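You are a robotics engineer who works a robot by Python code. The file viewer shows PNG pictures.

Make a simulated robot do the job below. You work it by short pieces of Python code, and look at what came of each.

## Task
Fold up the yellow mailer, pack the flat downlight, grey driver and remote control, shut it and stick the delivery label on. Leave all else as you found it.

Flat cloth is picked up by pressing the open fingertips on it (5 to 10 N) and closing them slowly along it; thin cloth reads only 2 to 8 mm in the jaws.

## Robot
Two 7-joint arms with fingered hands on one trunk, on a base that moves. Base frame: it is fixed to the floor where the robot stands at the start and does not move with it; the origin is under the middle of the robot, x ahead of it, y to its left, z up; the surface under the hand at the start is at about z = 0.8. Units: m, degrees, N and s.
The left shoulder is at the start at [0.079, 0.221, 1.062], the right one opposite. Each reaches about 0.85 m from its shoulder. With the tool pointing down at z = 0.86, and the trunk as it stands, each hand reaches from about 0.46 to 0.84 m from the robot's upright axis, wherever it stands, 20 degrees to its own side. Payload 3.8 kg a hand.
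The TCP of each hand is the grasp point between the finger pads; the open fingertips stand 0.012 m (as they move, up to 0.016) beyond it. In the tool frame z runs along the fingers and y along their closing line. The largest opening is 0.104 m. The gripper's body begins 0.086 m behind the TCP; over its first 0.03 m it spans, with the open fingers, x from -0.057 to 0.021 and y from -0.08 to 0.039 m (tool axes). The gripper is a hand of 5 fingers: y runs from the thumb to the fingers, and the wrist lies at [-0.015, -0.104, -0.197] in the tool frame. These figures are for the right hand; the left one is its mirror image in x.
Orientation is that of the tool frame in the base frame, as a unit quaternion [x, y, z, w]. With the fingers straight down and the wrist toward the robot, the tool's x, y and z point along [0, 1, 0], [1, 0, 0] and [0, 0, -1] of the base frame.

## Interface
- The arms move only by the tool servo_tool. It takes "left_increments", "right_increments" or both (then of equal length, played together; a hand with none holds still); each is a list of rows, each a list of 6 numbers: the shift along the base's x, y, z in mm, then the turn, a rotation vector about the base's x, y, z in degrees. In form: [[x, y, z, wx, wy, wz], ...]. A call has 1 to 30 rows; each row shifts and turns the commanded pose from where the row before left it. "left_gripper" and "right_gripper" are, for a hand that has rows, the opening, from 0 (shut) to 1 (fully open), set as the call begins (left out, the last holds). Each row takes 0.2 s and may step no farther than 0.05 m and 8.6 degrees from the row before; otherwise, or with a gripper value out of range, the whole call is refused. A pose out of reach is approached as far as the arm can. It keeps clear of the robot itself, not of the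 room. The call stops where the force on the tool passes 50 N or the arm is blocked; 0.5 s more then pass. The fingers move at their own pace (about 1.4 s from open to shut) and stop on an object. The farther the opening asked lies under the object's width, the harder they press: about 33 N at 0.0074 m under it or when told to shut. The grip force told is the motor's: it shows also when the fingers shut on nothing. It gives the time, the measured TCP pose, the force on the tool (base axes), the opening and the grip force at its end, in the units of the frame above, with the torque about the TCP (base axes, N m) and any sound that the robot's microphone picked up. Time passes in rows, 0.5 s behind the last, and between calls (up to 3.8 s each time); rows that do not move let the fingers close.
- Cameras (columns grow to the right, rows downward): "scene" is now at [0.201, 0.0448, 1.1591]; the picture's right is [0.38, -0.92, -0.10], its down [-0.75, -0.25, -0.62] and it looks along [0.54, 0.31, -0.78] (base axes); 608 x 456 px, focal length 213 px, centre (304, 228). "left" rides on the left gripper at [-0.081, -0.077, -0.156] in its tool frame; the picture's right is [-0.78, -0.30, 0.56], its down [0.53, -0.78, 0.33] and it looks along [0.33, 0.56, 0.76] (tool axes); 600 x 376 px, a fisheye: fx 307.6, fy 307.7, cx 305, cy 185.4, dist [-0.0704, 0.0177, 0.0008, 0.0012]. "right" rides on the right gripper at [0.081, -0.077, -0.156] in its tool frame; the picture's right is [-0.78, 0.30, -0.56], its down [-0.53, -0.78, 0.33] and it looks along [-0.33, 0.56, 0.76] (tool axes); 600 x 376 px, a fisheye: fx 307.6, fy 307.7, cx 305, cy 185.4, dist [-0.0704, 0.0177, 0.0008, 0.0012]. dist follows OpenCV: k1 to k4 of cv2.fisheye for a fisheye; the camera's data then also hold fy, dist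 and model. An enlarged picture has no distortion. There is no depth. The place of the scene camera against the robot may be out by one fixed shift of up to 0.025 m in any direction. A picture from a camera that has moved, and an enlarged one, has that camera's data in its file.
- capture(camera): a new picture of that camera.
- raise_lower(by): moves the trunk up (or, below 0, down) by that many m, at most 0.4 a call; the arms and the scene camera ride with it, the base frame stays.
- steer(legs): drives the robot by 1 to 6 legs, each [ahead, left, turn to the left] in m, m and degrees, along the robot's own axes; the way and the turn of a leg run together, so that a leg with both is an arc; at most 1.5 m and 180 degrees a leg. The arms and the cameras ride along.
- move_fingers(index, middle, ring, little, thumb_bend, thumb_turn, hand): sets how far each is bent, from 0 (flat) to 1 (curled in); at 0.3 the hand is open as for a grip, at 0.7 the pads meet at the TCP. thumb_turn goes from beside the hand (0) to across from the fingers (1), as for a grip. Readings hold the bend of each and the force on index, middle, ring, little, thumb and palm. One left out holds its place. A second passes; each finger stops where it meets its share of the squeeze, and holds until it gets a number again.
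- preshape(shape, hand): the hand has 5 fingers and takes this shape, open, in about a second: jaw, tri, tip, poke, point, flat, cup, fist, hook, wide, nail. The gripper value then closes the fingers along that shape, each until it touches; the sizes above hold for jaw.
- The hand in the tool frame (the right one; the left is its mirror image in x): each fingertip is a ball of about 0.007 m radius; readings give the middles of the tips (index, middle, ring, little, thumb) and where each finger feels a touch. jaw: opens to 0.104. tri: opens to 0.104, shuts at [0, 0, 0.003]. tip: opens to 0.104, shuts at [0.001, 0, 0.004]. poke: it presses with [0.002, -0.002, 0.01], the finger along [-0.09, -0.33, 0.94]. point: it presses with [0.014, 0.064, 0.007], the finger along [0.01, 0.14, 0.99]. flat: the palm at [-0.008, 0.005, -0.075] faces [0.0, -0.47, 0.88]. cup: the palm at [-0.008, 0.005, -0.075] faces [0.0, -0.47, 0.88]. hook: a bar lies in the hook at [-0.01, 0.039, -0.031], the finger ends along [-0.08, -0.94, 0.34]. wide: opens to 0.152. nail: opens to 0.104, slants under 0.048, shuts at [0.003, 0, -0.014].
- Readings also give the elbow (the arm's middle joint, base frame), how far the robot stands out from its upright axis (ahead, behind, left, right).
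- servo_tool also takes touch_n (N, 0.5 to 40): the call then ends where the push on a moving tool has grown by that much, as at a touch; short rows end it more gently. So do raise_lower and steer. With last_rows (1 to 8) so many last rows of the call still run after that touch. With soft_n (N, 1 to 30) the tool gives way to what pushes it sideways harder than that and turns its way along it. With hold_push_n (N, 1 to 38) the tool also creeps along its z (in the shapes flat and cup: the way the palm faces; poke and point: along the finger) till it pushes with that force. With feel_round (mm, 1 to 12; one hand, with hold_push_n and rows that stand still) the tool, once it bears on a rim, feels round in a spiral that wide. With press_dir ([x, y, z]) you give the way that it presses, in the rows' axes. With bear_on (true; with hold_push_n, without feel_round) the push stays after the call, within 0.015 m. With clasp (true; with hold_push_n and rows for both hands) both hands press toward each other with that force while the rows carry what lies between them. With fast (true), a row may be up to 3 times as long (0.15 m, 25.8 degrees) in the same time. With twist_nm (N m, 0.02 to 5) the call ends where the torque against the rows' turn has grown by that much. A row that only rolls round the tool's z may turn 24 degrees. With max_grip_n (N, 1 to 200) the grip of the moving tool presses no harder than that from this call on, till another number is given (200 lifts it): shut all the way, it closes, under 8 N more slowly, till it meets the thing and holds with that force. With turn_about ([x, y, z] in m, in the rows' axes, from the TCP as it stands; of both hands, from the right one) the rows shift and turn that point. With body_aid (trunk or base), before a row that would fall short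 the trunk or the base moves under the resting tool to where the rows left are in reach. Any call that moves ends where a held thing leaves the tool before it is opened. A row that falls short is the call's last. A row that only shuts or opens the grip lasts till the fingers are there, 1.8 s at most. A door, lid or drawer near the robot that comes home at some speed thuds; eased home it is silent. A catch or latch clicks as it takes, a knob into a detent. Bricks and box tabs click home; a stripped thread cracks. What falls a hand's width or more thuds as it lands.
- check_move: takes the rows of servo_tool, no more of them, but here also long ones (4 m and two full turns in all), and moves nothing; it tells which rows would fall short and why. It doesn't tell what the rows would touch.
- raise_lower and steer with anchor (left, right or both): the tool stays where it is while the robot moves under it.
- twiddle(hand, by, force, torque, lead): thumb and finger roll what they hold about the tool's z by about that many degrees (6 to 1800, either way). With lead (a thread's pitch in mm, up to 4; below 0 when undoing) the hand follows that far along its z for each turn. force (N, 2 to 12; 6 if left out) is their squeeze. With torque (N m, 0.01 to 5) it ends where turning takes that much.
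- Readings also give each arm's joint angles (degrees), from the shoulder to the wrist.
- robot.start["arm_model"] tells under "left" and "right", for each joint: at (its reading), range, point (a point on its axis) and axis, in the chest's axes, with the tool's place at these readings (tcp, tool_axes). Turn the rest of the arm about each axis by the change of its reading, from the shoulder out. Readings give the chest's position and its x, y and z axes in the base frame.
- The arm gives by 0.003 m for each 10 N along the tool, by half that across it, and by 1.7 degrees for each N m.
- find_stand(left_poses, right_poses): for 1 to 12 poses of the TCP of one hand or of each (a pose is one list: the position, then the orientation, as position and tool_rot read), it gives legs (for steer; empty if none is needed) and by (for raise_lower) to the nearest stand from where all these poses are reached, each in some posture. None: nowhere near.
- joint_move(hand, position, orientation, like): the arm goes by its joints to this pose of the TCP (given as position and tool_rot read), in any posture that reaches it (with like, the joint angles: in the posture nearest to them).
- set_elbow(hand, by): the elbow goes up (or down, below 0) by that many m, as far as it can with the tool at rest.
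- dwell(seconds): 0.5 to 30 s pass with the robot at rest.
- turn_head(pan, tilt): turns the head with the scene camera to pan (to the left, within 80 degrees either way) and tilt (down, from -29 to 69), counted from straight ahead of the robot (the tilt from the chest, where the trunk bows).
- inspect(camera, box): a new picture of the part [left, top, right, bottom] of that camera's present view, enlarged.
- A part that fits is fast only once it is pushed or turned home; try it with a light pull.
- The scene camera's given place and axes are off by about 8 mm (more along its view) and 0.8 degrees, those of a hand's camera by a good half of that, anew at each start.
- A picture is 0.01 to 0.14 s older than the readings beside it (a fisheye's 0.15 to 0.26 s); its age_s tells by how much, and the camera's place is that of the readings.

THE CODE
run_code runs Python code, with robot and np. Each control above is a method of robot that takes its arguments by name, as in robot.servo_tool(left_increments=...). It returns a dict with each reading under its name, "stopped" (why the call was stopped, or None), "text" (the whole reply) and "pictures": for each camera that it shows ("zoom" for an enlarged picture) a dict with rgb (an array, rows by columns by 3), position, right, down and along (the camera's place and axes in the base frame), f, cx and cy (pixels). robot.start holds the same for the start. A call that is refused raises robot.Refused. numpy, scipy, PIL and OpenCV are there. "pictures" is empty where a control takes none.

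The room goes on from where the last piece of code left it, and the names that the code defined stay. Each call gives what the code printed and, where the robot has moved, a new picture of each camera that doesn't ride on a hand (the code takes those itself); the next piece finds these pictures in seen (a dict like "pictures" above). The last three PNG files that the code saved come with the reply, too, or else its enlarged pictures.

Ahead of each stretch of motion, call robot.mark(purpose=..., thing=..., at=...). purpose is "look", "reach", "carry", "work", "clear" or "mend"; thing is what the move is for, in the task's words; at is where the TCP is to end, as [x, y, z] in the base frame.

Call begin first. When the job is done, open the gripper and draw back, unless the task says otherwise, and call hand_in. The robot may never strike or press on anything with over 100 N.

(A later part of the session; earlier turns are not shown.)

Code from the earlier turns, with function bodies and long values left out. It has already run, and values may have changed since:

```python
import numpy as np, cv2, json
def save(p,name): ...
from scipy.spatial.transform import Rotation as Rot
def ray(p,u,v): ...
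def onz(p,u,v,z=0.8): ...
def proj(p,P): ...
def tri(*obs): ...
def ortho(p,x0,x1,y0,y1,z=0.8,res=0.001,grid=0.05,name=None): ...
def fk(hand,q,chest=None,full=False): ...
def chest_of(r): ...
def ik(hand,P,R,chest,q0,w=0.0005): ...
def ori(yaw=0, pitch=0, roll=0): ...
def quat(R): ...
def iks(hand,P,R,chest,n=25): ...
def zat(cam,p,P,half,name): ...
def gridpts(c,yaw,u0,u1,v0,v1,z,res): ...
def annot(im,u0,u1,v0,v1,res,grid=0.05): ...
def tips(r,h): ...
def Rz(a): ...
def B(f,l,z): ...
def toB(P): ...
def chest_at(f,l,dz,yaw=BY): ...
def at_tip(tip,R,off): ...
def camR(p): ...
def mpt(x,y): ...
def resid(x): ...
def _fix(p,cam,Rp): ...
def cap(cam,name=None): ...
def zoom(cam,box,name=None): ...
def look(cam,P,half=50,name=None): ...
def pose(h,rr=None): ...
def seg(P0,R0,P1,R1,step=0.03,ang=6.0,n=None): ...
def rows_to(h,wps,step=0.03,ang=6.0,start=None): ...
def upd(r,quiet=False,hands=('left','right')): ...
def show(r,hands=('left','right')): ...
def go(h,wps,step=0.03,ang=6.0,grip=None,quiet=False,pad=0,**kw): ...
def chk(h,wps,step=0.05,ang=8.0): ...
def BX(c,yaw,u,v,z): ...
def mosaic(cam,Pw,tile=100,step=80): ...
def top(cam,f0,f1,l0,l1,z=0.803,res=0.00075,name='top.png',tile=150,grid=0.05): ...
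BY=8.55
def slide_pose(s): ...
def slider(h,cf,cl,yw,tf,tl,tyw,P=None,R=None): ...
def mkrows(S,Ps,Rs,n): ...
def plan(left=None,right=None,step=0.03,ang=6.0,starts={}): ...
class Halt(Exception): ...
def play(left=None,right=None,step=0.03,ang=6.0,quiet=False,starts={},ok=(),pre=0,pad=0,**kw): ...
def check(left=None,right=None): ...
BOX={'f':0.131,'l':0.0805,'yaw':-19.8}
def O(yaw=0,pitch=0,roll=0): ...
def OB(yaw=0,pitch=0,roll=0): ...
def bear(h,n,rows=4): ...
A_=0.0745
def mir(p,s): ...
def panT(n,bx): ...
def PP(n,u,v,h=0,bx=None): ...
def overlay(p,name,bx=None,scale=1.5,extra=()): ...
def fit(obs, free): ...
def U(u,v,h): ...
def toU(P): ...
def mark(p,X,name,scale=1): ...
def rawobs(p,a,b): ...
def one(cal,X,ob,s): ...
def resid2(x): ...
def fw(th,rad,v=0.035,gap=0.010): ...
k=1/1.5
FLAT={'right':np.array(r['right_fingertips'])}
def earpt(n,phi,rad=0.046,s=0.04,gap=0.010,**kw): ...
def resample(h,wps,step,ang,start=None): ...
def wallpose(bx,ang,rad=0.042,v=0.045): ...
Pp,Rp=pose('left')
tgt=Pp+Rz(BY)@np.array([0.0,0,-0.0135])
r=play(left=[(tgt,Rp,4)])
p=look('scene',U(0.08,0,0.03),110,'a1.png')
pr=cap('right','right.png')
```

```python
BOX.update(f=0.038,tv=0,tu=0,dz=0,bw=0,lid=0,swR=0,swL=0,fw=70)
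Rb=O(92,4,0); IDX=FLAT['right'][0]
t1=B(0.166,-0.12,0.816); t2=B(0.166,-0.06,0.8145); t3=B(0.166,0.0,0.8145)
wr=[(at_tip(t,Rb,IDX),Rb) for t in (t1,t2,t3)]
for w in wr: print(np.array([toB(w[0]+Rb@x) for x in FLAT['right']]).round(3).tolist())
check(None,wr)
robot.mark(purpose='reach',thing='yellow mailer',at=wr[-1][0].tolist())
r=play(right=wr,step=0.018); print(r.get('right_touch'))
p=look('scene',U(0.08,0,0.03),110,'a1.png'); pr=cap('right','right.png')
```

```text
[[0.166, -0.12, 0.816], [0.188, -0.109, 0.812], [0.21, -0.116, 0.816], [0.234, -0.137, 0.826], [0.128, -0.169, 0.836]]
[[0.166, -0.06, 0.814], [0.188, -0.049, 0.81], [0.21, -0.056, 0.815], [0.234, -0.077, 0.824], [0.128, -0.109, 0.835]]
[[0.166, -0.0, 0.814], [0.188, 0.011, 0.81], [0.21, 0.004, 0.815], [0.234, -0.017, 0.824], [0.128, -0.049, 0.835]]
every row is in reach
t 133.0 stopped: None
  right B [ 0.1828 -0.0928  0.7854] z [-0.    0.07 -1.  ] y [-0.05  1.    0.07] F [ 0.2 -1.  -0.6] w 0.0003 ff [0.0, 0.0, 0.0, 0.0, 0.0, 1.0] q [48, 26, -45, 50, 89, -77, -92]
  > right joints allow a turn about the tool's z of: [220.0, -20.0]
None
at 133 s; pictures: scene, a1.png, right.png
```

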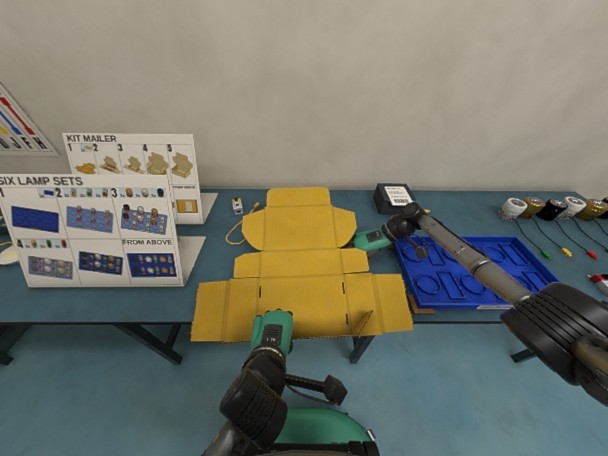

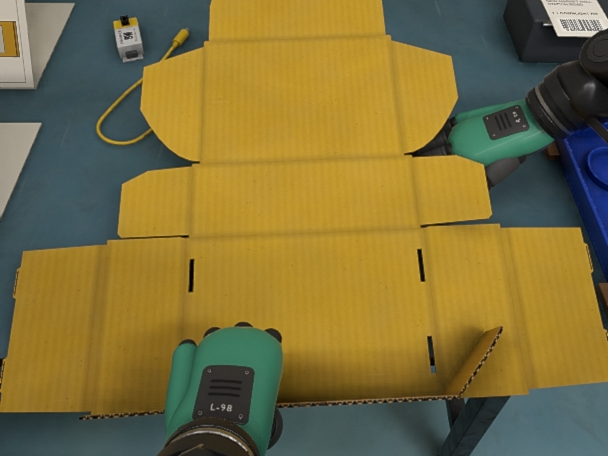

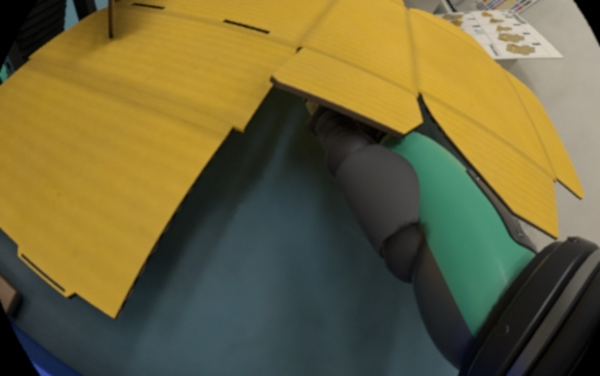

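```python
BOX.update(yaw=2.2,f=0.038,l=0.086)
RL=O(-84,1.6,15); PL=U(-0.003,0.065,0.010)
JAW={'left':np.array(robot.start['left_fingertips']),'right':np.array(robot.start['right_fingertips'])}
print(np.array([toU(PL+RL@t) for t in JAW['left']]))
P,R=pose('left')
wl=[(P+[0,0,0.008]-R[:,2]*0.06,R),(U(-0.04,0.06,0.115),O(-45,5,8)),(U(-0.005,0.065,0.085),O(-80,2,14)),(PL+[0,0,0.012],RL)]
check(wl+[(PL,RL)])
robot.mark(purpose='clear',thing='yellow mailer',at=(P+[0,0,0.007]).tolist())
r=play(left=[(P+[0,0,0.007],R,2)],quiet=True)
r=upd(robot.servo_tool(left_increments=[[0.]*6],left_gripper=0.35),hands=('left','right'))
p=look('scene',U(0.08,0,0.03),110,'a1.png')
```

```text
[[-0.0027  0.0067  0.0069]
 [ 0.0143  0.0081  0.0105]
 [ 0.0297  0.0085  0.0181]
 [ 0.039   0.0129  0.0407]
 [-0.0086  0.1241  0.0064]]
left hand would fall short: row 3, 4 (row 3: joint 4 at its end (1 is at the shoulder); short by 0.005 m and 4.0 degrees; another posture of the arm reaches the last pose; with body_aid the robot looks for a place from which the rows are in reach)
t 135.4 stopped: None
  left B [-0.0418  0.1255  0.8376] z [ 0.17 -0.   -0.98] y [ 0.98 -0.05  0.17] F [-0.   0.5 -0.1] w 0.0374 ff [0.0, 0.0, 0.1, 0.0, 0.5, 0.1] q [-26, 13, -39, 133, -39, -64, 40]
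  right B [ 0.1831 -0.0931  0.7852] z [-0.    0.07 -1.  ] y [-0.05  1.    0.07] F [ 0.2  0.7 -1.4] w 0.0961 ff [0.6, 0.0, 0.0, 0.0, 0.0, 0.0] q [48, 26, -45, 50, 89, -77, -92]
  > left joints allow a turn about the tool's z of: [320.0, 0.0]
at 136 s; pictures: scene, a1.png
```

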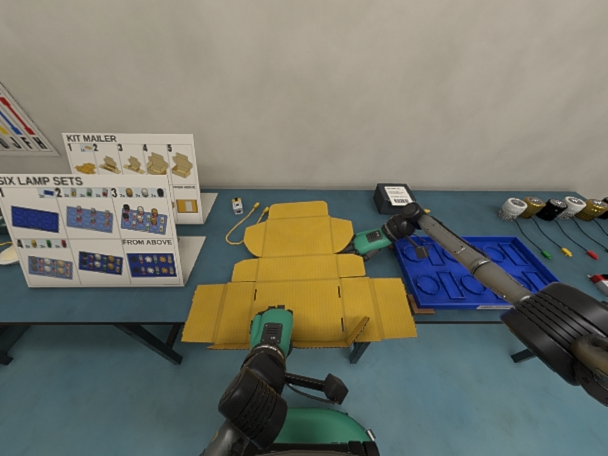

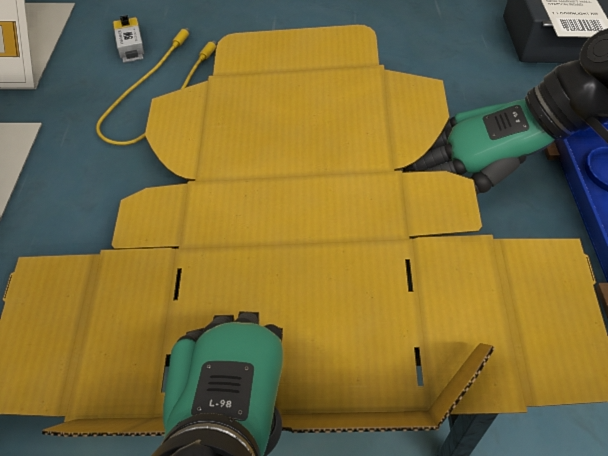

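```python
BOX.update(tv=-8,dz=0.006)
fit([(p,'base',.039,-.109,409,275),(p,'base',-.039,-.109,419,366),(p,'base',.039,.109,177,284),(p,'dfL',.263,.17,152,99),(p,'beL',.131,.1825,121,200),(p,'lid',.2927,-.104,383,66),(p,'lid',.2927,.104,210,76),(p,'swL',.0755,.192,101,250),(p,'swR',.0755,-.192,493,235),(p,'iwR',.068,-.27,580,239),(p,'feL',-.131,.1825,42,432),(p,'feR',-.131,-.1825,494,346),(p,'bw',.148,.113,188,180)],['f','l','yaw','tv','tu','dz','bw','lid','fw','feR'])
print(np.array([toU(t) for t in tips(r,'left')]))
P,R=pose('left')
RL=O(-84,1.6,15); PL=U(-0.003,0.065,0.010)
wl=[(P+Rz(BY)@[0.0,0.0,0.045],O(-8,6)),(U(-0.045,0.06,0.112),O(-30,2,4)),(U(-0.01,0.065,0.105),O(-62,2,10)),(U(-0.004,0.065,0.07),O(-82,2,14)),(PL+[0,0,0.014],RL)]
check(wl+[(PL,RL)])
```

```text
{'f': 0.0234, 'l': 0.1004, 'yaw': -0.4, 'tv': -9.1, 'tu': -5.6, 'dz': 0.0251, 'bw': 0.5, 'lid': -2.3, 'fw': 74.7, 'feR': 47.0} res mm [0.5 0.1 1.1 0.6 1.2 0.2 0.3 0.2 0.5 0.4 0.4 0.2 1.5]
[[-0.0403  0.0177  0.0351]
 [-0.0394  0.0338  0.0356]
 [-0.039   0.0504  0.0384]
 [-0.0392  0.065   0.0513]
 [-0.0931  0.0252  0.0265]]
left hand would fall short: row 3, 4 (row 3: joint 4 at its end (1 is at the shoulder); short by 0.009 m and 4.0 degrees; another posture of the arm reaches the last pose; with body_aid the robot looks for a place from which the rows are in reach)
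at 136 s; pictures: scene
```

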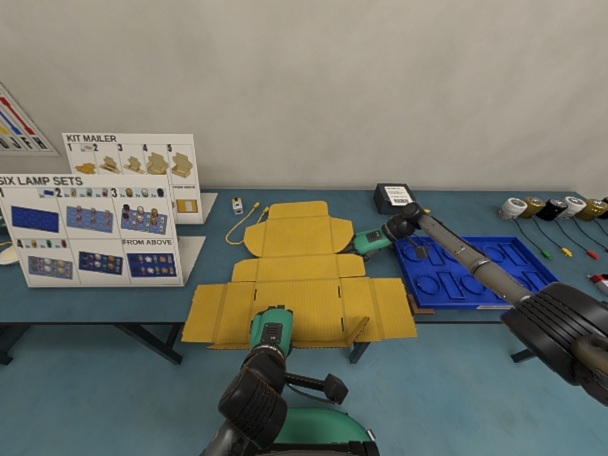

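```python
BOX.update(f=0.029,l=0.099,yaw=0.0,tv=0,tu=0,dz=0,bw=0,lid=0,fw=70)
RL=O(-84,1.6,15); PL=U(0.008,0.06,0.010)
wl=[(P+Rz(BY)@[-0.002,0.0,0.045],O(-3,-3)),(U(-0.055,0.035,0.115),O(-15,-10,0)),(U(-0.005,0.05,0.115),O(-50,-5,7)),(U(0.006,0.06,0.075),O(-80,2,14))]
check(wl+[(PL,RL)])
```

```text
every row is in reach
at 136 s; pictures: scene
```

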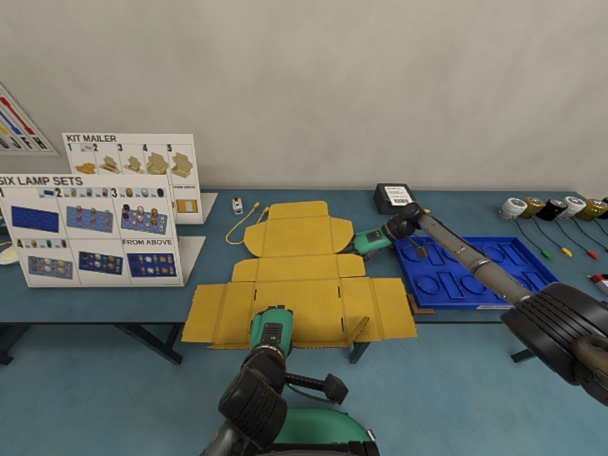

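```python
robot.mark(purpose='reach',thing='yellow mailer',at=PL.tolist())
r=play(left=wl[:2],step=0.025,ang=6,quiet=True)
r=play(left=wl[2:]+[(PL+[0,0,0.03],RL)],step=0.025,ang=7.5,left_gripper=1.0); show(r,('right',))
p=look('scene',U(0.08,0,0.03),110,'a1.png'); pk=cap('left','left.png')
```

```text
t 140.3 stopped: None
  left B [0.0372 0.162  0.8444] z [ 0.26 -0.   -0.97] y [ 0.09 -1.    0.03] F [-0.2  0.  -0.1] w 0.0945 ff [0.1, 0.1, 0.0, 0.0, 0.0, 0.0] q [5, 36, -27, 121, 51, -65, -51]
  > left joints allow a turn about the tool's z of: [220.0, -70.0]
t 140.3 stopped: None
  right B [ 0.1827 -0.0946  0.7862] z [-0.    0.07 -1.  ] y [-0.05  1.    0.07] F [-0.8  0.  -1. ] w 0.0001 ff [0.0, 0.1, 0.2, 0.0, 0.3, 0.1] q [48, 26, -45, 50, 89, -77, -92]
  > left joints allow a turn about the tool's z of: [220.0, -70.0]
at 141 s; pictures: scene, a1.png, left.png
```

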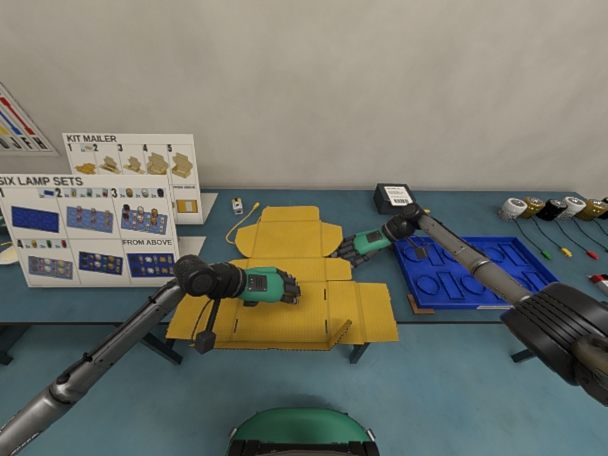

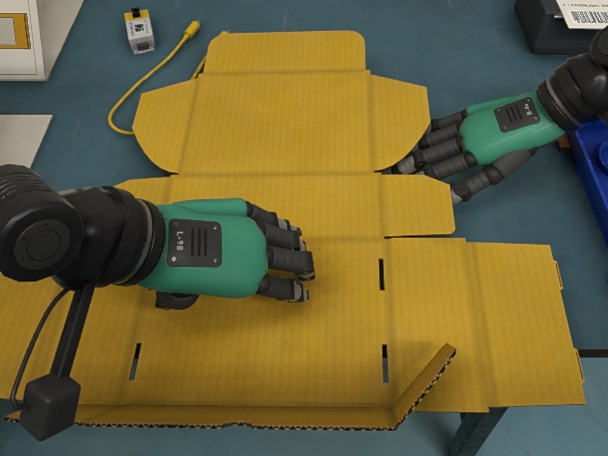

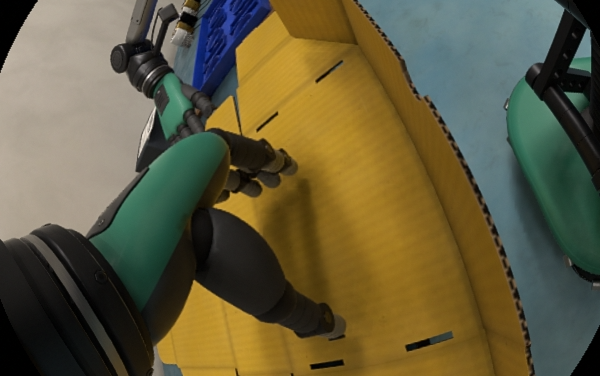

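```python
P,R=pose('left')
rows=plan(left=[(np.r_[P[:2],0.817],R,3)])['left_increments']+[[0.]*6]*5
robot.mark(purpose='work',thing='yellow mailer',at=[P[0],P[1],0.812])
r=play(left=[(np.r_[P[:2],0.816],R,3)],quiet=True)
r=upd(robot.servo_tool(left_increments=[[0.]*6]*6,hold_push_n=18,bear_on=True,press_dir=[0,0,-1])); print(r.get('right_touch'),r.get('left_touch'))
p=look('scene',U(0.08,0,0.03),110,'a1.png'); pr=cap('right','right.png'); pk=cap('left','left.png')
```

```text
t 144.2 stopped: None
  left B [0.0388 0.1594 0.8134] z [ 0.27  0.01 -0.96] y [ 0.1  -0.99  0.02] F [ 0.4  1.2 16.7] w 0.0924 ff [3.3, 3.1, 0.0, 0.1, 9.8, 0.1] q [4, 34, -29, 116, 49, -61, -54]
  right B [ 0.1826 -0.0935  0.7851] z [-0.    0.07 -1.  ] y [-0.05  1.    0.07] F [-0.1 -2.9 -2.5] w 0.0959 ff [1.2, 2.3, 0.0, 0.1, 0.0, 0.0] q [48, 26, -45, 50, 89, -76, -91]
  > left joints allow a turn about the tool's z of: [220.0, -60.0]
[[0.0159, 0.0796, -0.0524], [-0.0131, 0.0924, -0.0432], None, None, None] [[-0.0073, 0.0615, 0.0063], [0.007, 0.0626, 0.0116], None, None, [-0.0034, -0.0663, 0.007]]
at 145 s; pictures: scene, a1.png, right.png, left.png
```

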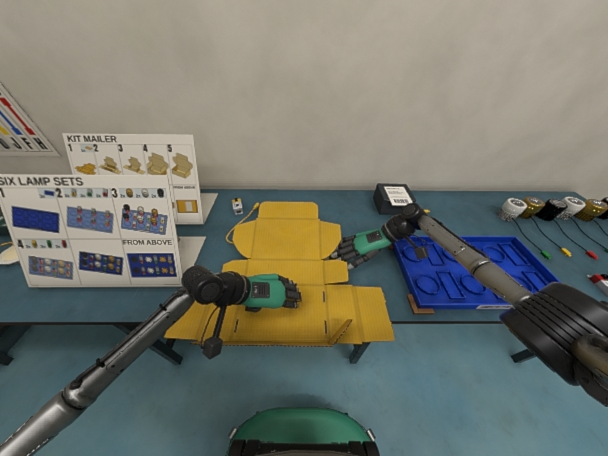

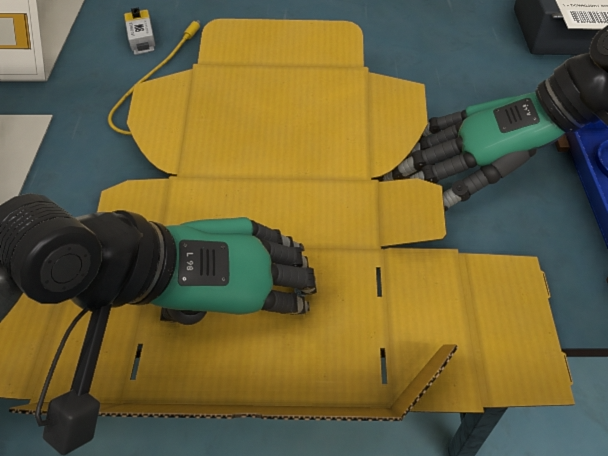

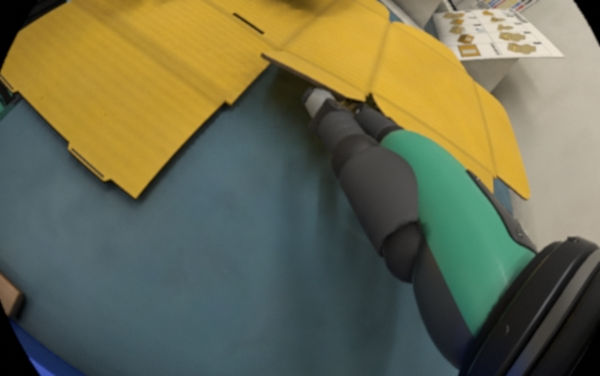

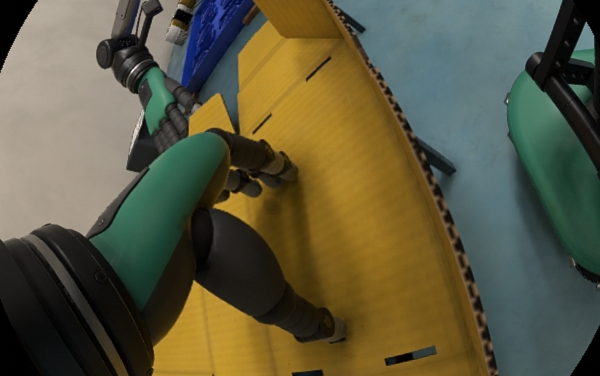

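```python
BOX.update(l=0.13,bw=20,beR=15)
fit([(p,'base',.039,-.109,378.5,282),(p,'base',-.039,-.109,383.5,366),(p,'base',-.039,.109,136.5,362),(p,'dfL',.263,.17,136,84),(p,'dfR',.263,-.17,425,85),(p,'beL',.131,.1825,102,191),(p,'beR',.131,-.1825,442,187),(p,'lid',.2927,-.104,369,67),(p,'lid',.2927,.104,194,65),(p,'swR',.0755,-.192,457,249),(p,'iwR',.068,-.27,538,257),(p,'iwR',-.068,-.27,574,404),(p,'feL',-.131,.1825,9,409),(p,'feR',-.131,-.1825,457,346),(p,'bw',.148,.113,169,177),(pr,'beR',.0815,-.1825,264,56),(pr,'beR',.131,-.1825,330,88),(pr,'dfR',.263,-.17,495,179)],['f','l','yaw','bw','lid','fw','feR','beR'])
overlay(p,'a1.png'); overlay(pr,'a2.png')
print(np.array([toU(t) for t in tips(r,'left')]),np.array([toU(t) for t in tips(r,'right')]))
```

```text
{'f': 0.0272, 'l': 0.137, 'yaw': -1.5, 'bw': 16.7, 'lid': 9.2, 'fw': 70.4, 'feR': 45.4, 'beR': 27.8} res mm [ 2.8  1.3  1.6  7.9  1.3  4.2  3.   8.2 10.2  3.8  4.5  1.5  0.4  0.5  4.1  4.7  4.3 18.2]
[[ 0.0134 -0.0365  0.0076]
 [ 0.0303 -0.0363  0.0114]
 [ 0.0445 -0.0327  0.0194]
 [ 0.054  -0.0289  0.0419]
 [ 0.0044  0.0821  0.0094]] [[ 0.1425 -0.1341  0.0123]
 [ 0.1644 -0.1228  0.0063]
 [ 0.1863 -0.1288  0.0114]
 [ 0.2111 -0.1496  0.023 ]
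 [ 0.1162 -0.1764  0.0333]]
at 145 s; pictures: a1.png, a2.png
```

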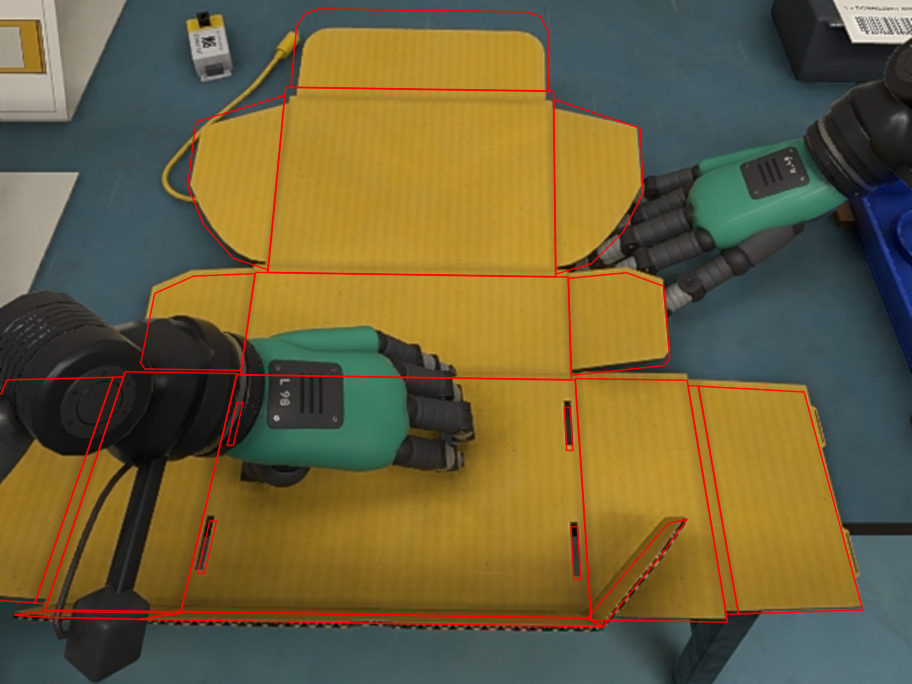

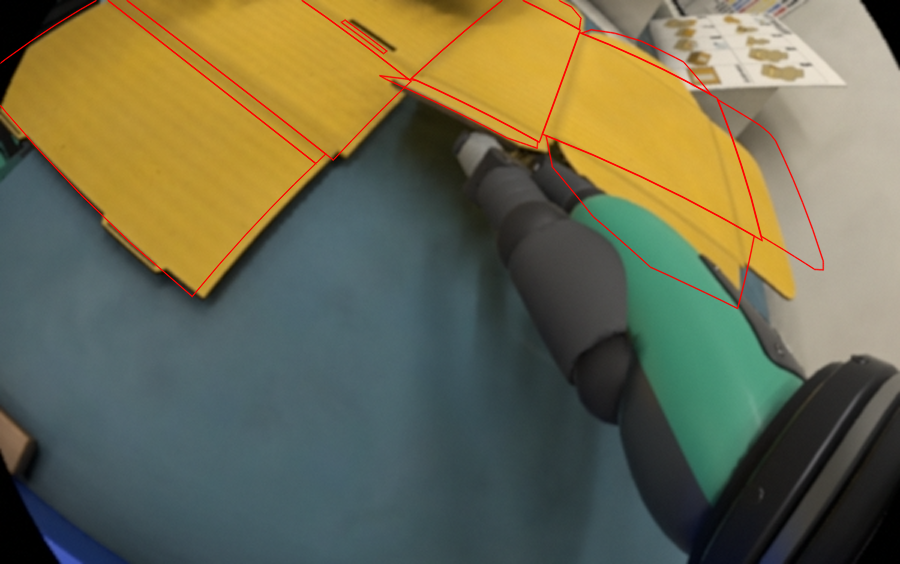

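```python
r=upd(robot.move_fingers(hand='right',thumb_bend=0.95,thumb_turn=0.25),hands=('right',)); print(np.array(r['right_fingertips']),r['right_bend'],r.get('right_touch'))
print(np.array([toU(t) for t in tips(r,'right')]))
p=look('scene',U(0.1,-0.1,0.03),70,'a1.png'); pr=cap('right','right.png')
```

```text
t 148.5 stopped: None
  right B [ 0.1824 -0.0932  0.7854] z [-0.    0.07 -1.  ] y [-0.05  1.    0.07] F [ 0.4  0.1 -3.3] w 0.0553 ff [1.0, 0.4, 1.6, 0.0, 0.0, 0.1] q [48, 26, -45, 50, 89, -76, -91]
[[ 0.0116  0.0938 -0.0214]
 [-0.011   0.1067 -0.019 ]
 [-0.0332  0.099  -0.0249]
 [-0.0552  0.0754 -0.036 ]
 [ 0.0477  0.0394 -0.0473]] [0.01, 0.0, 0.0, 0.0, 0.99, 0.18] [[0.0136, 0.0755, -0.0452], [-0.013, 0.0959, -0.0385], [-0.032, 0.0786, -0.0519], None, None]
[[ 0.1427 -0.1349  0.0099]
 [ 0.1643 -0.1202  0.0084]
 [ 0.187  -0.1266  0.0138]
 [ 0.2108 -0.1491  0.0233]
 [ 0.111  -0.1936  0.032 ]]
at 150 s; pictures: scene, a1.png, right.png
```

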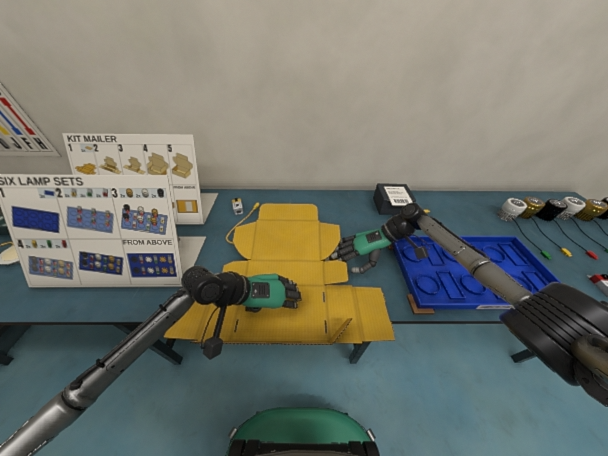

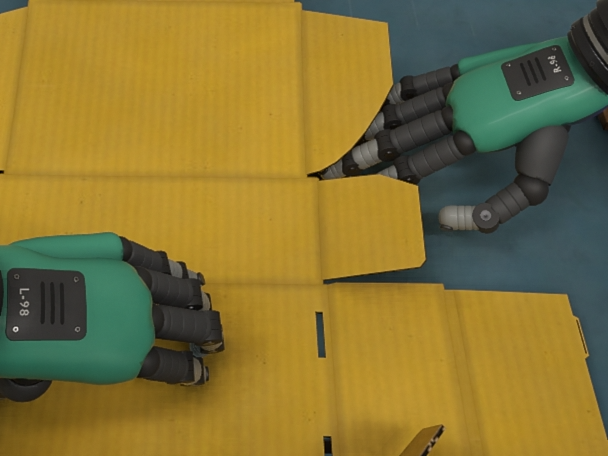

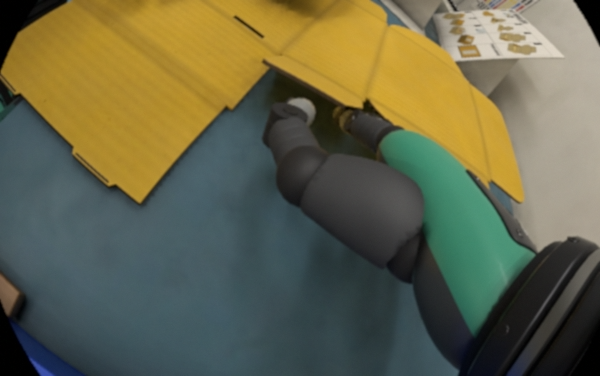

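```python
P,R=pose('right'); Rb=O(94,4,0)
tp=[U(0.139,-0.102,0.0125),U(0.130,-0.092,0.021),U(0.122,-0.09,0.033)]
wr=[(at_tip(t,Rb,IDX),Rb) for t in tp]
robot.mark(purpose='work',thing='yellow mailer',at=wr[-1][0].tolist())
r=play(right=wr,step=0.01); print(r.get('right_touch'))
r=upd(robot.move_fingers(hand='right',thumb_bend=0.85,thumb_turn=0.95)); print(np.array(r['right_fingertips']),r['right_bend'],r.get('right_touch'))
print(np.array([toU(t) for t in tips(r,'right')]))
p=look('scene',U(0.08,0,0.03),110,'a1.png'); pr=cap('right','right.png')
```

```text
t 151.7 stopped: None
  right B [ 0.1637 -0.0534  0.8042] z [-0.    0.07 -1.  ] y [-0.04  1.    0.07] F [ 4.  -6.3 -3.6] w 0.057 ff [5.9, 3.3, 0.1, 0.0, 0.0, 0.1] q [44, 28, -45, 64, 87, -74, -80]
  > right joints allow a turn about the tool's z of: [240.0, -50.0]
[[0.013, 0.0976, -0.0249], [-0.0081, 0.0973, -0.0367], None, None, None]
t 153.1 stopped: None
  left B [0.0366 0.1591 0.8186] z [ 0.27 -0.02 -0.96] y [ 0.1  -0.99  0.05] F [-4.3  5.1 17.6] w 0.0906 ff [12.4, 0.0, 0.0, 0.0, 5.6, 0.1] q [3, 35, -28, 117, 51, -61, -54]
  right B [ 0.1623 -0.0528  0.8042] z [-0.    0.07 -1.  ] y [-0.04  1.    0.07] F [ 1.7 -6.3  1. ] w 0.0673 ff [5.3, 2.1, 0.0, 0.0, 0.6, 0.0] q [44, 28, -45, 64, 86, -74, -80]
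[[ 0.0108  0.0924 -0.02  ]
 [-0.0117  0.1041 -0.0184]
 [-0.033   0.1006 -0.0252]
 [-0.0552  0.0754 -0.036 ]
 [ 0.053   0.0214 -0.0268]] [0.04, 0.01, 0.0, 0.0, 0.85, 0.29] [[0.0131, 0.0883, -0.0371], [-0.0089, 0.0964, -0.0391], None, None, [0.0536, 0.022, -0.0167]]
[[ 0.1234 -0.0962  0.0271]
 [ 0.1451 -0.0829  0.0263]
 [ 0.1666 -0.0854  0.0328]
 [ 0.1905 -0.1098  0.0418]
 [ 0.086  -0.1701  0.0293]]
at 154 s; pictures: scene, a1.png, right.png
```

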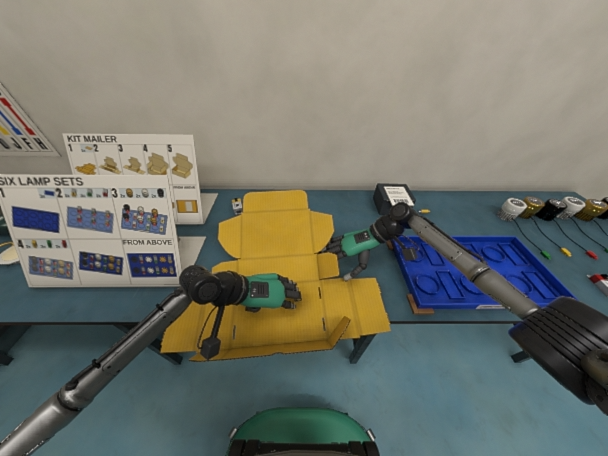

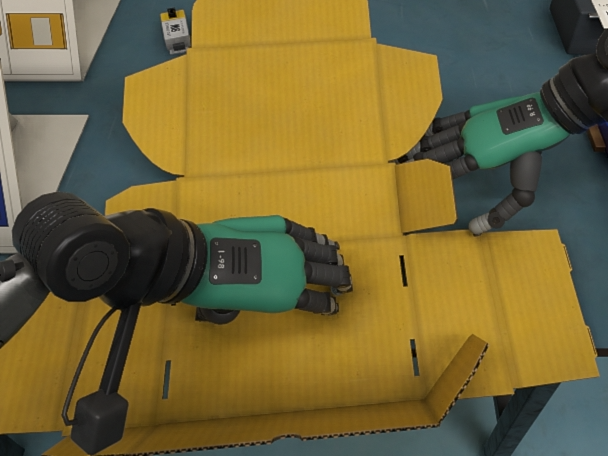

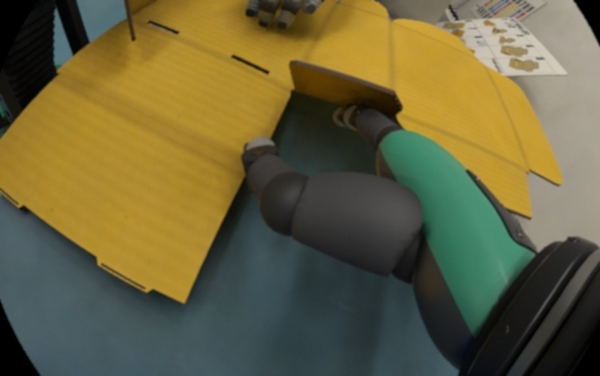

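```python
pk=cap('left','left.png')
BOX.update(yaw=5,tv=-5,beR=50,bw=20,lid=0)
fit([(p,'base',.039,-.109,403.5,271),(p,'base',-.039,-.109,414.5,357),(p,'base',-.039,.109,166.5,379),(p,'dfL',.263,.17,125,78),(p,'beL',.131,.1825,107,199),(p,'lid',.2927,-.104,376,38),(p,'lid',.2927,.104,188,48),(p,'iwR',.068,-.27,557,229),(p,'iwR',-.068,-.27,599,376),(p,'feL',-.131,.1825,42,449),(p,'feR',-.131,-.1825,487,343),(p,'bw',.148,.113,176,179),(p,'bw',.148,-.113,396,162),(p,'beR',.131,-.1825,450,167),(p,'beR',.0815,-.1825,456,219),
(pr,'iwR',.068,-.27,185,302),(pr,'iwR',-.068,-.27,0,195),(pr,'swR',.0755,-.192,237,199),(pr,'base',.039,-.109,250,64),(pr,'base',-.039,-.109,164,27),(pr,'beR',.0815,-.1825,295,62),(pr,'beR',.131,-.1825,372,82)],['f','l','yaw','tv','tu','dz','bw','lid','fw','feR','beR','swR'])
overlay(p,'a1.png'); overlay(pr,'a2.png')
print(np.array([toU(t) for t in tips(r,'left')]),np.array([toU(t) for t in tips(r,'right')]))
```

```text
{'f': 0.0262, 'l': 0.1424, 'yaw': 4.5, 'tv': -10.2, 'tu': -0.1, 'dz': 0.0051, 'bw': 19.4, 'lid': -5.1, 'fw': 72.2, 'feR': 45.7, 'beR': 51.4, 'swR': -5.1} res mm [ 1.7  2.2  2.9  1.6  1.1  0.6  0.5  7.3  5.1  3.6  4.4  1.4  0.8  1.1  1.9  3.7  6.8 10.9  4.   3.6  3.4  7.1]
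[[ 0.008  -0.0359  0.0106]
 [ 0.025  -0.0435  0.0181]
 [ 0.0392 -0.0425  0.0259]
 [ 0.0493 -0.0392  0.0483]
 [ 0.0108  0.0728  0.0116]] [[ 0.1132 -0.1141  0.0271]
 [ 0.1361 -0.1032  0.0263]
 [ 0.1573 -0.108   0.0328]
 [ 0.1785 -0.1347  0.0418]
 [ 0.0682 -0.1836  0.0293]]
at 156 s; pictures: left.png, a1.png, a2.png
```

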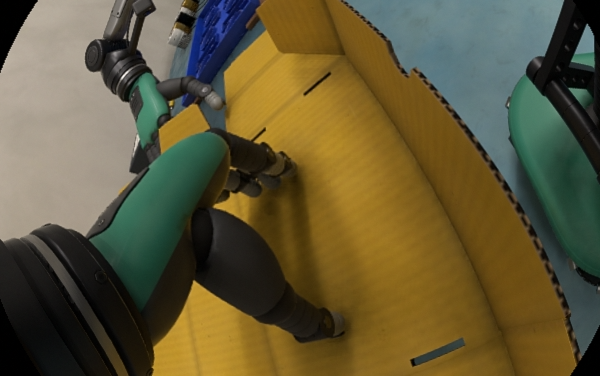

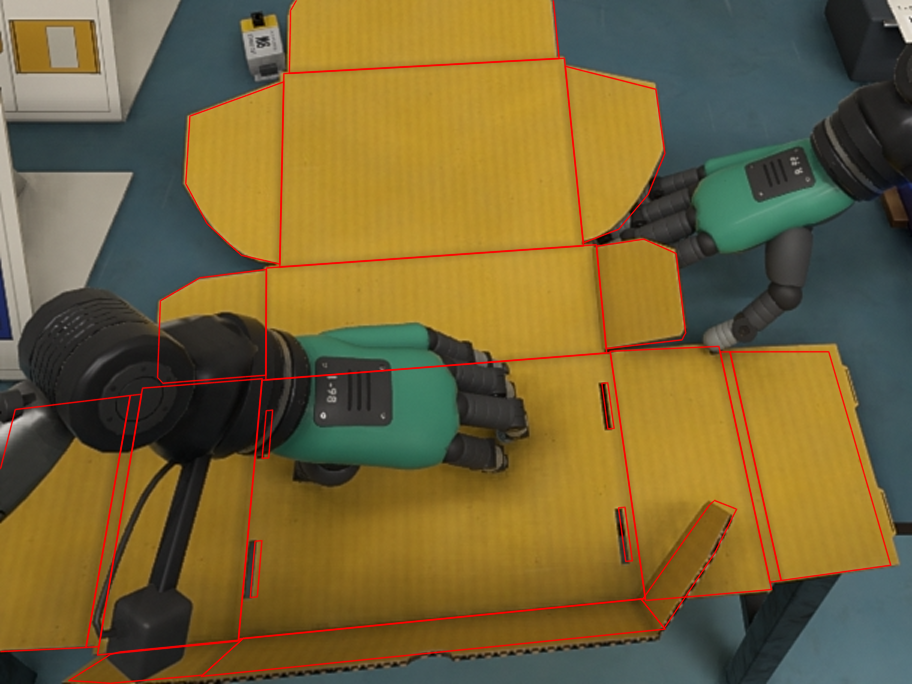

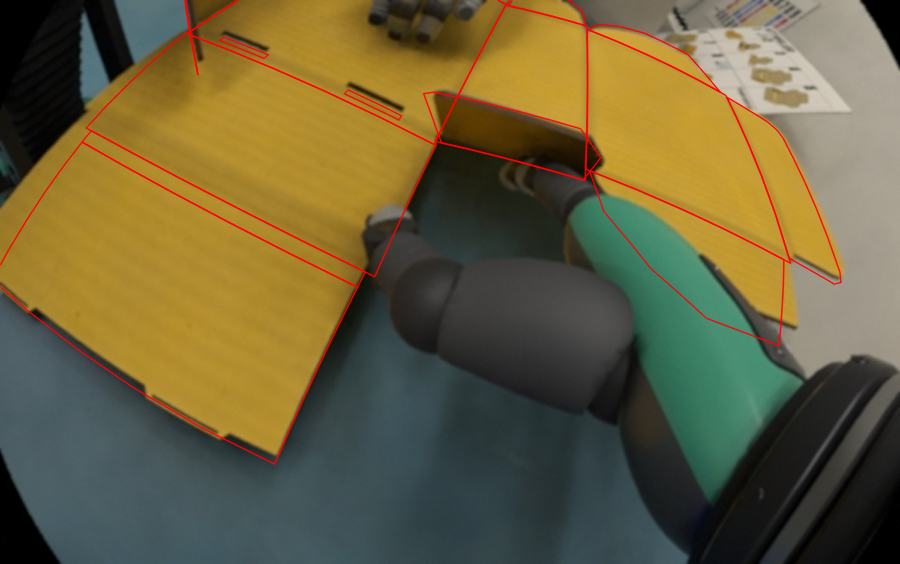

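```python
P,R=pose('left'); RL=OB(-84,1.0,1); PL=P+Rz(BY)@[0.02,0.0,0]
robot.mark(purpose='mend',thing='yellow mailer',at=PL.tolist())
r=play(left=[(PL,RL,6)],pad=4,hold_push_n=28,bear_on=True,press_dir=[0,0,-1]); show(r,('right',)); print(r['right_bend'],r.get('right_touch'))
p=look('scene',U(0.08,0,0.03),110,'a1.png'); pr=cap('right','right.png')
```

```text
t 158.7 stopped: None
  left B [0.0544 0.1571 0.8128] z [ 0.02 -0.02 -1.  ] y [ 0.09 -1.    0.02] F [-10.    1.9  28.7] w 0.0941 ff [0.0, 18.4, 0.1, 0.0, 9.6, 0.0] q [16, 29, -30, 103, 61, -74, -54]
  > left joints allow a turn about the tool's z of: [160.0, -90.0]
t 158.7 stopped: None
  right B [ 0.1626 -0.0517  0.8026] z [ 0.    0.05 -1.  ] y [-0.04  1.    0.05] F [ 3.  -1.7 -7.1] w 0.0685 ff [9.2, 0.7, 0.0, 0.0, 0.0, 0.1] q [44, 28, -46, 64, 86, -74, -80]
  > left joints allow a turn about the tool's z of: [160.0, -90.0]
[0.06, 0.01, 0.0, 0.0, 0.84, 0.28] [[0.012, 0.0934, -0.021], [-0.0051, 0.0931, -0.0422], None, None, None]
at 160 s; pictures: scene, a1.png, right.png
```

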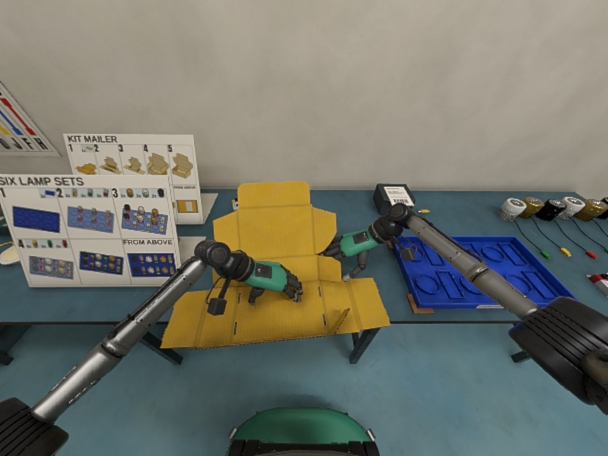

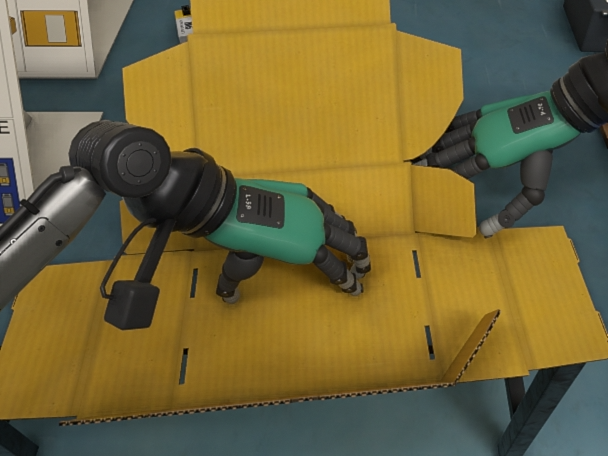

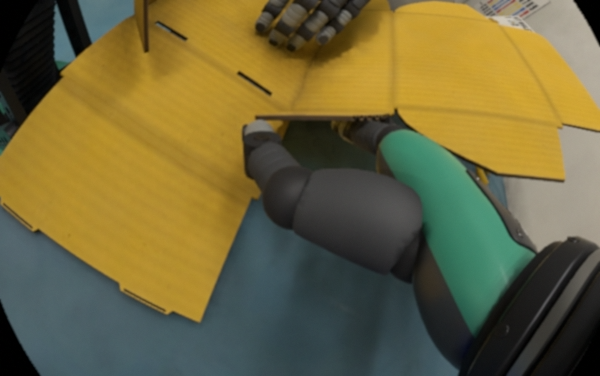

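```python
BOX.update(tv=0,tu=0,dz=0,swR=0,bw=40,f=0.035)
fit([(p,'base',.039,-.109,416.5,264),(p,'base',-.039,-.109,429.5,342),(p,'base',-.039,.109,184,366),(p,'base',.039,.109,194.5,283),(p,'dfL',.263,.17,123,70),(p,'lid',.2927,-.104,395,24),(p,'lid',.2927,.104,188,35),(p,'iwR',.068,-.27,562,226),(p,'feL',-.131,.1825,59,424),(p,'feR',-.131,-.1825,499,311),(p,'bw',.148,-.113,411,162),(p,'beR',.131,-.1825,474,184),(p,'beR',.0815,-.1825,476,233),
(pr,'iwR',.068,-.27,200,322),(pr,'swR',.0755,-.192,252,200),(pr,'base',.039,-.109,254,82),(pr,'base',-.039,-.109,171,30),(pr,'beR',.0815,-.1825,257,117),(pr,'lid',.2927,-.104,561,126)],['f','l','yaw','bw','lid','fw','feR','beR'])
overlay(p,'a1.png'); overlay(pr,'a2.png')
print(np.array([toU(t) for t in tips(r,'left')]),np.array([toU(t) for t in tips(r,'right')]),r['right_fingertips'])
```

```text
{'f': 0.0349, 'l': 0.143, 'yaw': 4.8, 'bw': 47.7, 'lid': 0.9, 'fw': 69.5, 'feR': 46.1, 'beR': 37.9} res mm [1.  1.  1.1 0.6 1.2 0.9 0.5 0.6 0.4 0.4 0.9 1.2 0.3 2.9 1.1 2.5 1.8 1.5 0.9]
[[ 0.0148 -0.0456  0.0073]
 [ 0.033  -0.0497  0.0084]
 [ 0.0484 -0.0468  0.012 ]
 [ 0.0637 -0.0442  0.0312]
 [ 0.0198  0.0703  0.0085]] [[ 0.1063 -0.1162  0.0197]
 [ 0.1258 -0.1011  0.0234]
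 [ 0.1481 -0.107   0.0299]
 [ 0.1691 -0.1336  0.0395]
 [ 0.053  -0.1796  0.0324]] [[0.0084, 0.0891, -0.0158], [-0.0104, 0.1052, -0.0185], [-0.033, 0.1006, -0.0252], [-0.0552, 0.0754, -0.036], [0.0589, 0.0242, -0.0321]]
at 160 s; pictures: a1.png, a2.png
```

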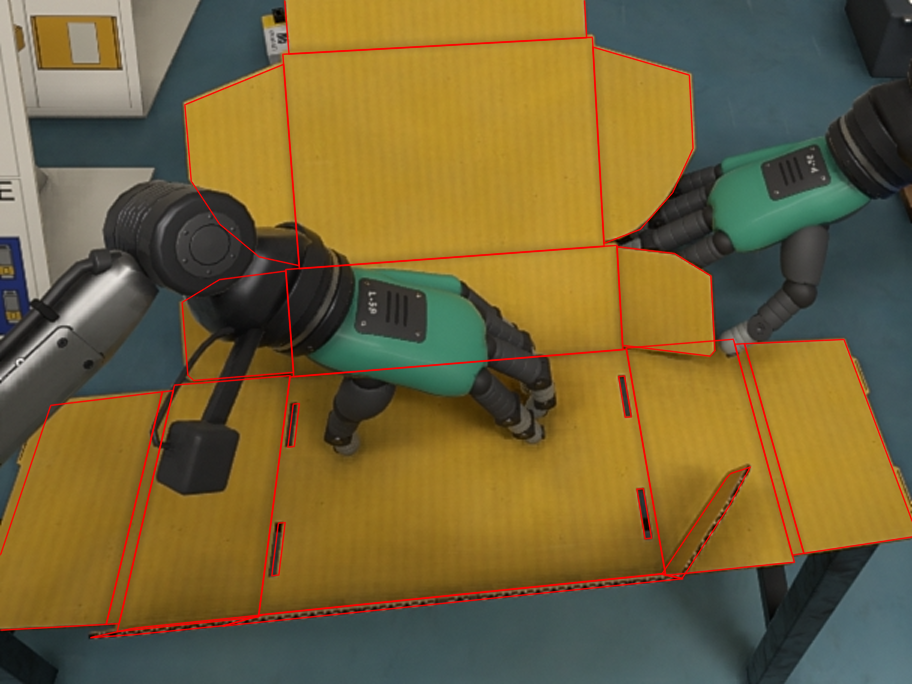

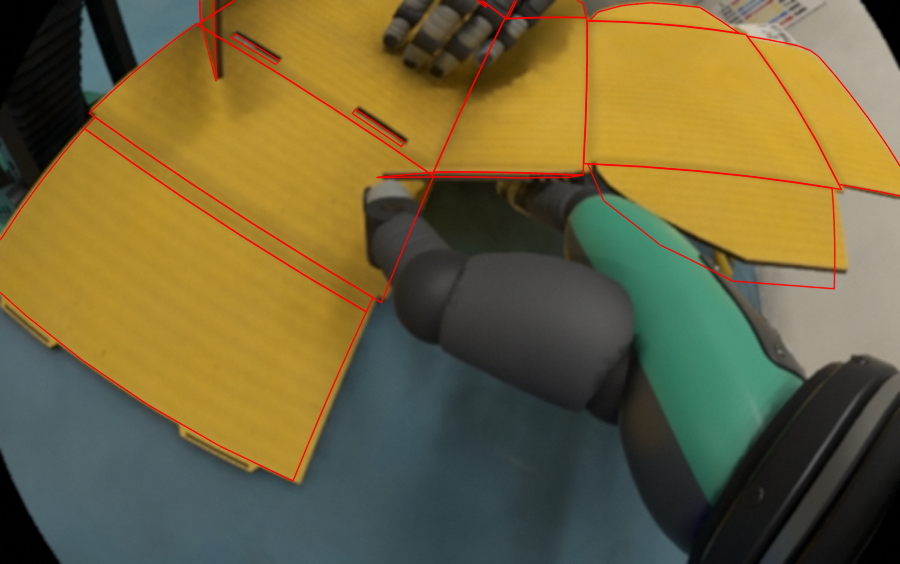

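```python
def bwp(th,rad,v,gap=0.011):
    a=np.radians(th); return U(A_+rad*np.cos(a)+gap*np.sin(a),v,rad*np.sin(a)-gap*np.cos(a))
Rb=O(90,4,0)
seq=[((55,.049,-.10),2),((70,.052,-.088),2),((86,.05,-.082),2),((98,.048,-.08),2),((93,.046,-.06),2),((93,.046,-.036),2),((93,.046,-.036),1),((78,.048,-.075),2),((55,.05,-.11),2),((38,.055,-.175),3)]
wr=[(at_tip(bwp(*a),Rb,IDX),Rb,n) for a,n in seq]
P,R=pose('left'); RL=Rot.from_rotvec(R[:,1]*np.radians(12)).as_matrix()@R; print((Rz(BY).T@RL[:,2]))
wl=[(P,R,1),(P,RL,4),(P,RL,15)]
check([w[:2] for w in wl],[w[:2] for w in wr])
TH=np.array(r['right_fingertips'][4]); print(np.array([toU(w[0]+Rb@TH) for w in wr]))
```

```text
[ 0.228   0.0003 -0.9737]
every row is in reach
[[ 0.0646 -0.1725  0.0366]
 [ 0.0556 -0.1605  0.0479]
 [ 0.042  -0.1545  0.0519]
 [ 0.0317 -0.1525  0.0518]
 [ 0.0361 -0.1325  0.0493]
 [ 0.0361 -0.1085  0.0493]
 [ 0.0361 -0.1085  0.0493]
 [ 0.0482 -0.1475  0.0474]
 [ 0.0652 -0.1825  0.0374]
 [ 0.0776 -0.2475  0.0279]]
at 162 s; pictures: scene
```

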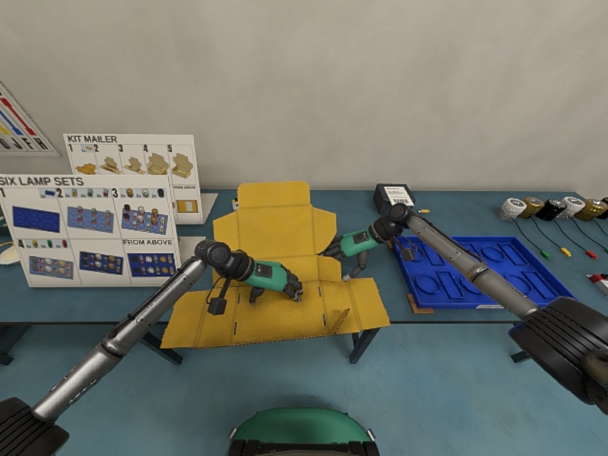

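```python
robot.mark(purpose='work',thing='yellow mailer',at=wr[5][0].tolist())
r=play(left=[(P,R,1),(P,RL,4),(P,RL,7)],right=wr[:6]); print(r.get('right_touch'),np.array([toU(t) for t in tips(r,'right')]))
p=look('scene',U(0.06,0,0.08),120); bx=dict(BOX,bw=90,beR=110); overlay(p,'a1.png',bx); pr=cap('right'); overlay(pr,'a2.png',bx); pk=cap('left'); overlay(pk,'a3.png',bx)
```

```text
t 164.8 stopped: None
  left B [0.059  0.1583 0.811 ] z [ 0.23  0.02 -0.97] y [ 0.1  -0.99  0.01] F [ 0.1  1.  21.9] w 0.0936 ff [3.7, 7.0, 0.1, 0.0, 11.5, 0.0] q [10, 32, -30, 111, 51, -64, -54]
  right B [0.1419 0.0231 0.8219] z [-0.02  0.09 -1.  ] y [-0.08  0.99  0.09] F [ 3.6 -2.2  0.7] w 0.0708 ff [3.7, 0.0, 0.0, 0.0, 0.0, 0.1] q [44, 25, -48, 72, 84, -72, -72]
  > left joints allow a turn about the tool's z of: [200.0, -70.0]
  > right joints allow a turn about the tool's z of: [190.0, -70.0]
[[0.0171, 0.0498, -0.0574], None, None, None, None] [[ 0.0883 -0.0379  0.0484]
 [ 0.1073 -0.0239  0.0483]
 [ 0.1303 -0.0307  0.0527]
 [ 0.1521 -0.0564  0.0618]
 [ 0.0381 -0.1071  0.0534]]
at 166 s; pictures: scene, a1.png, a2.png, a3.png
```

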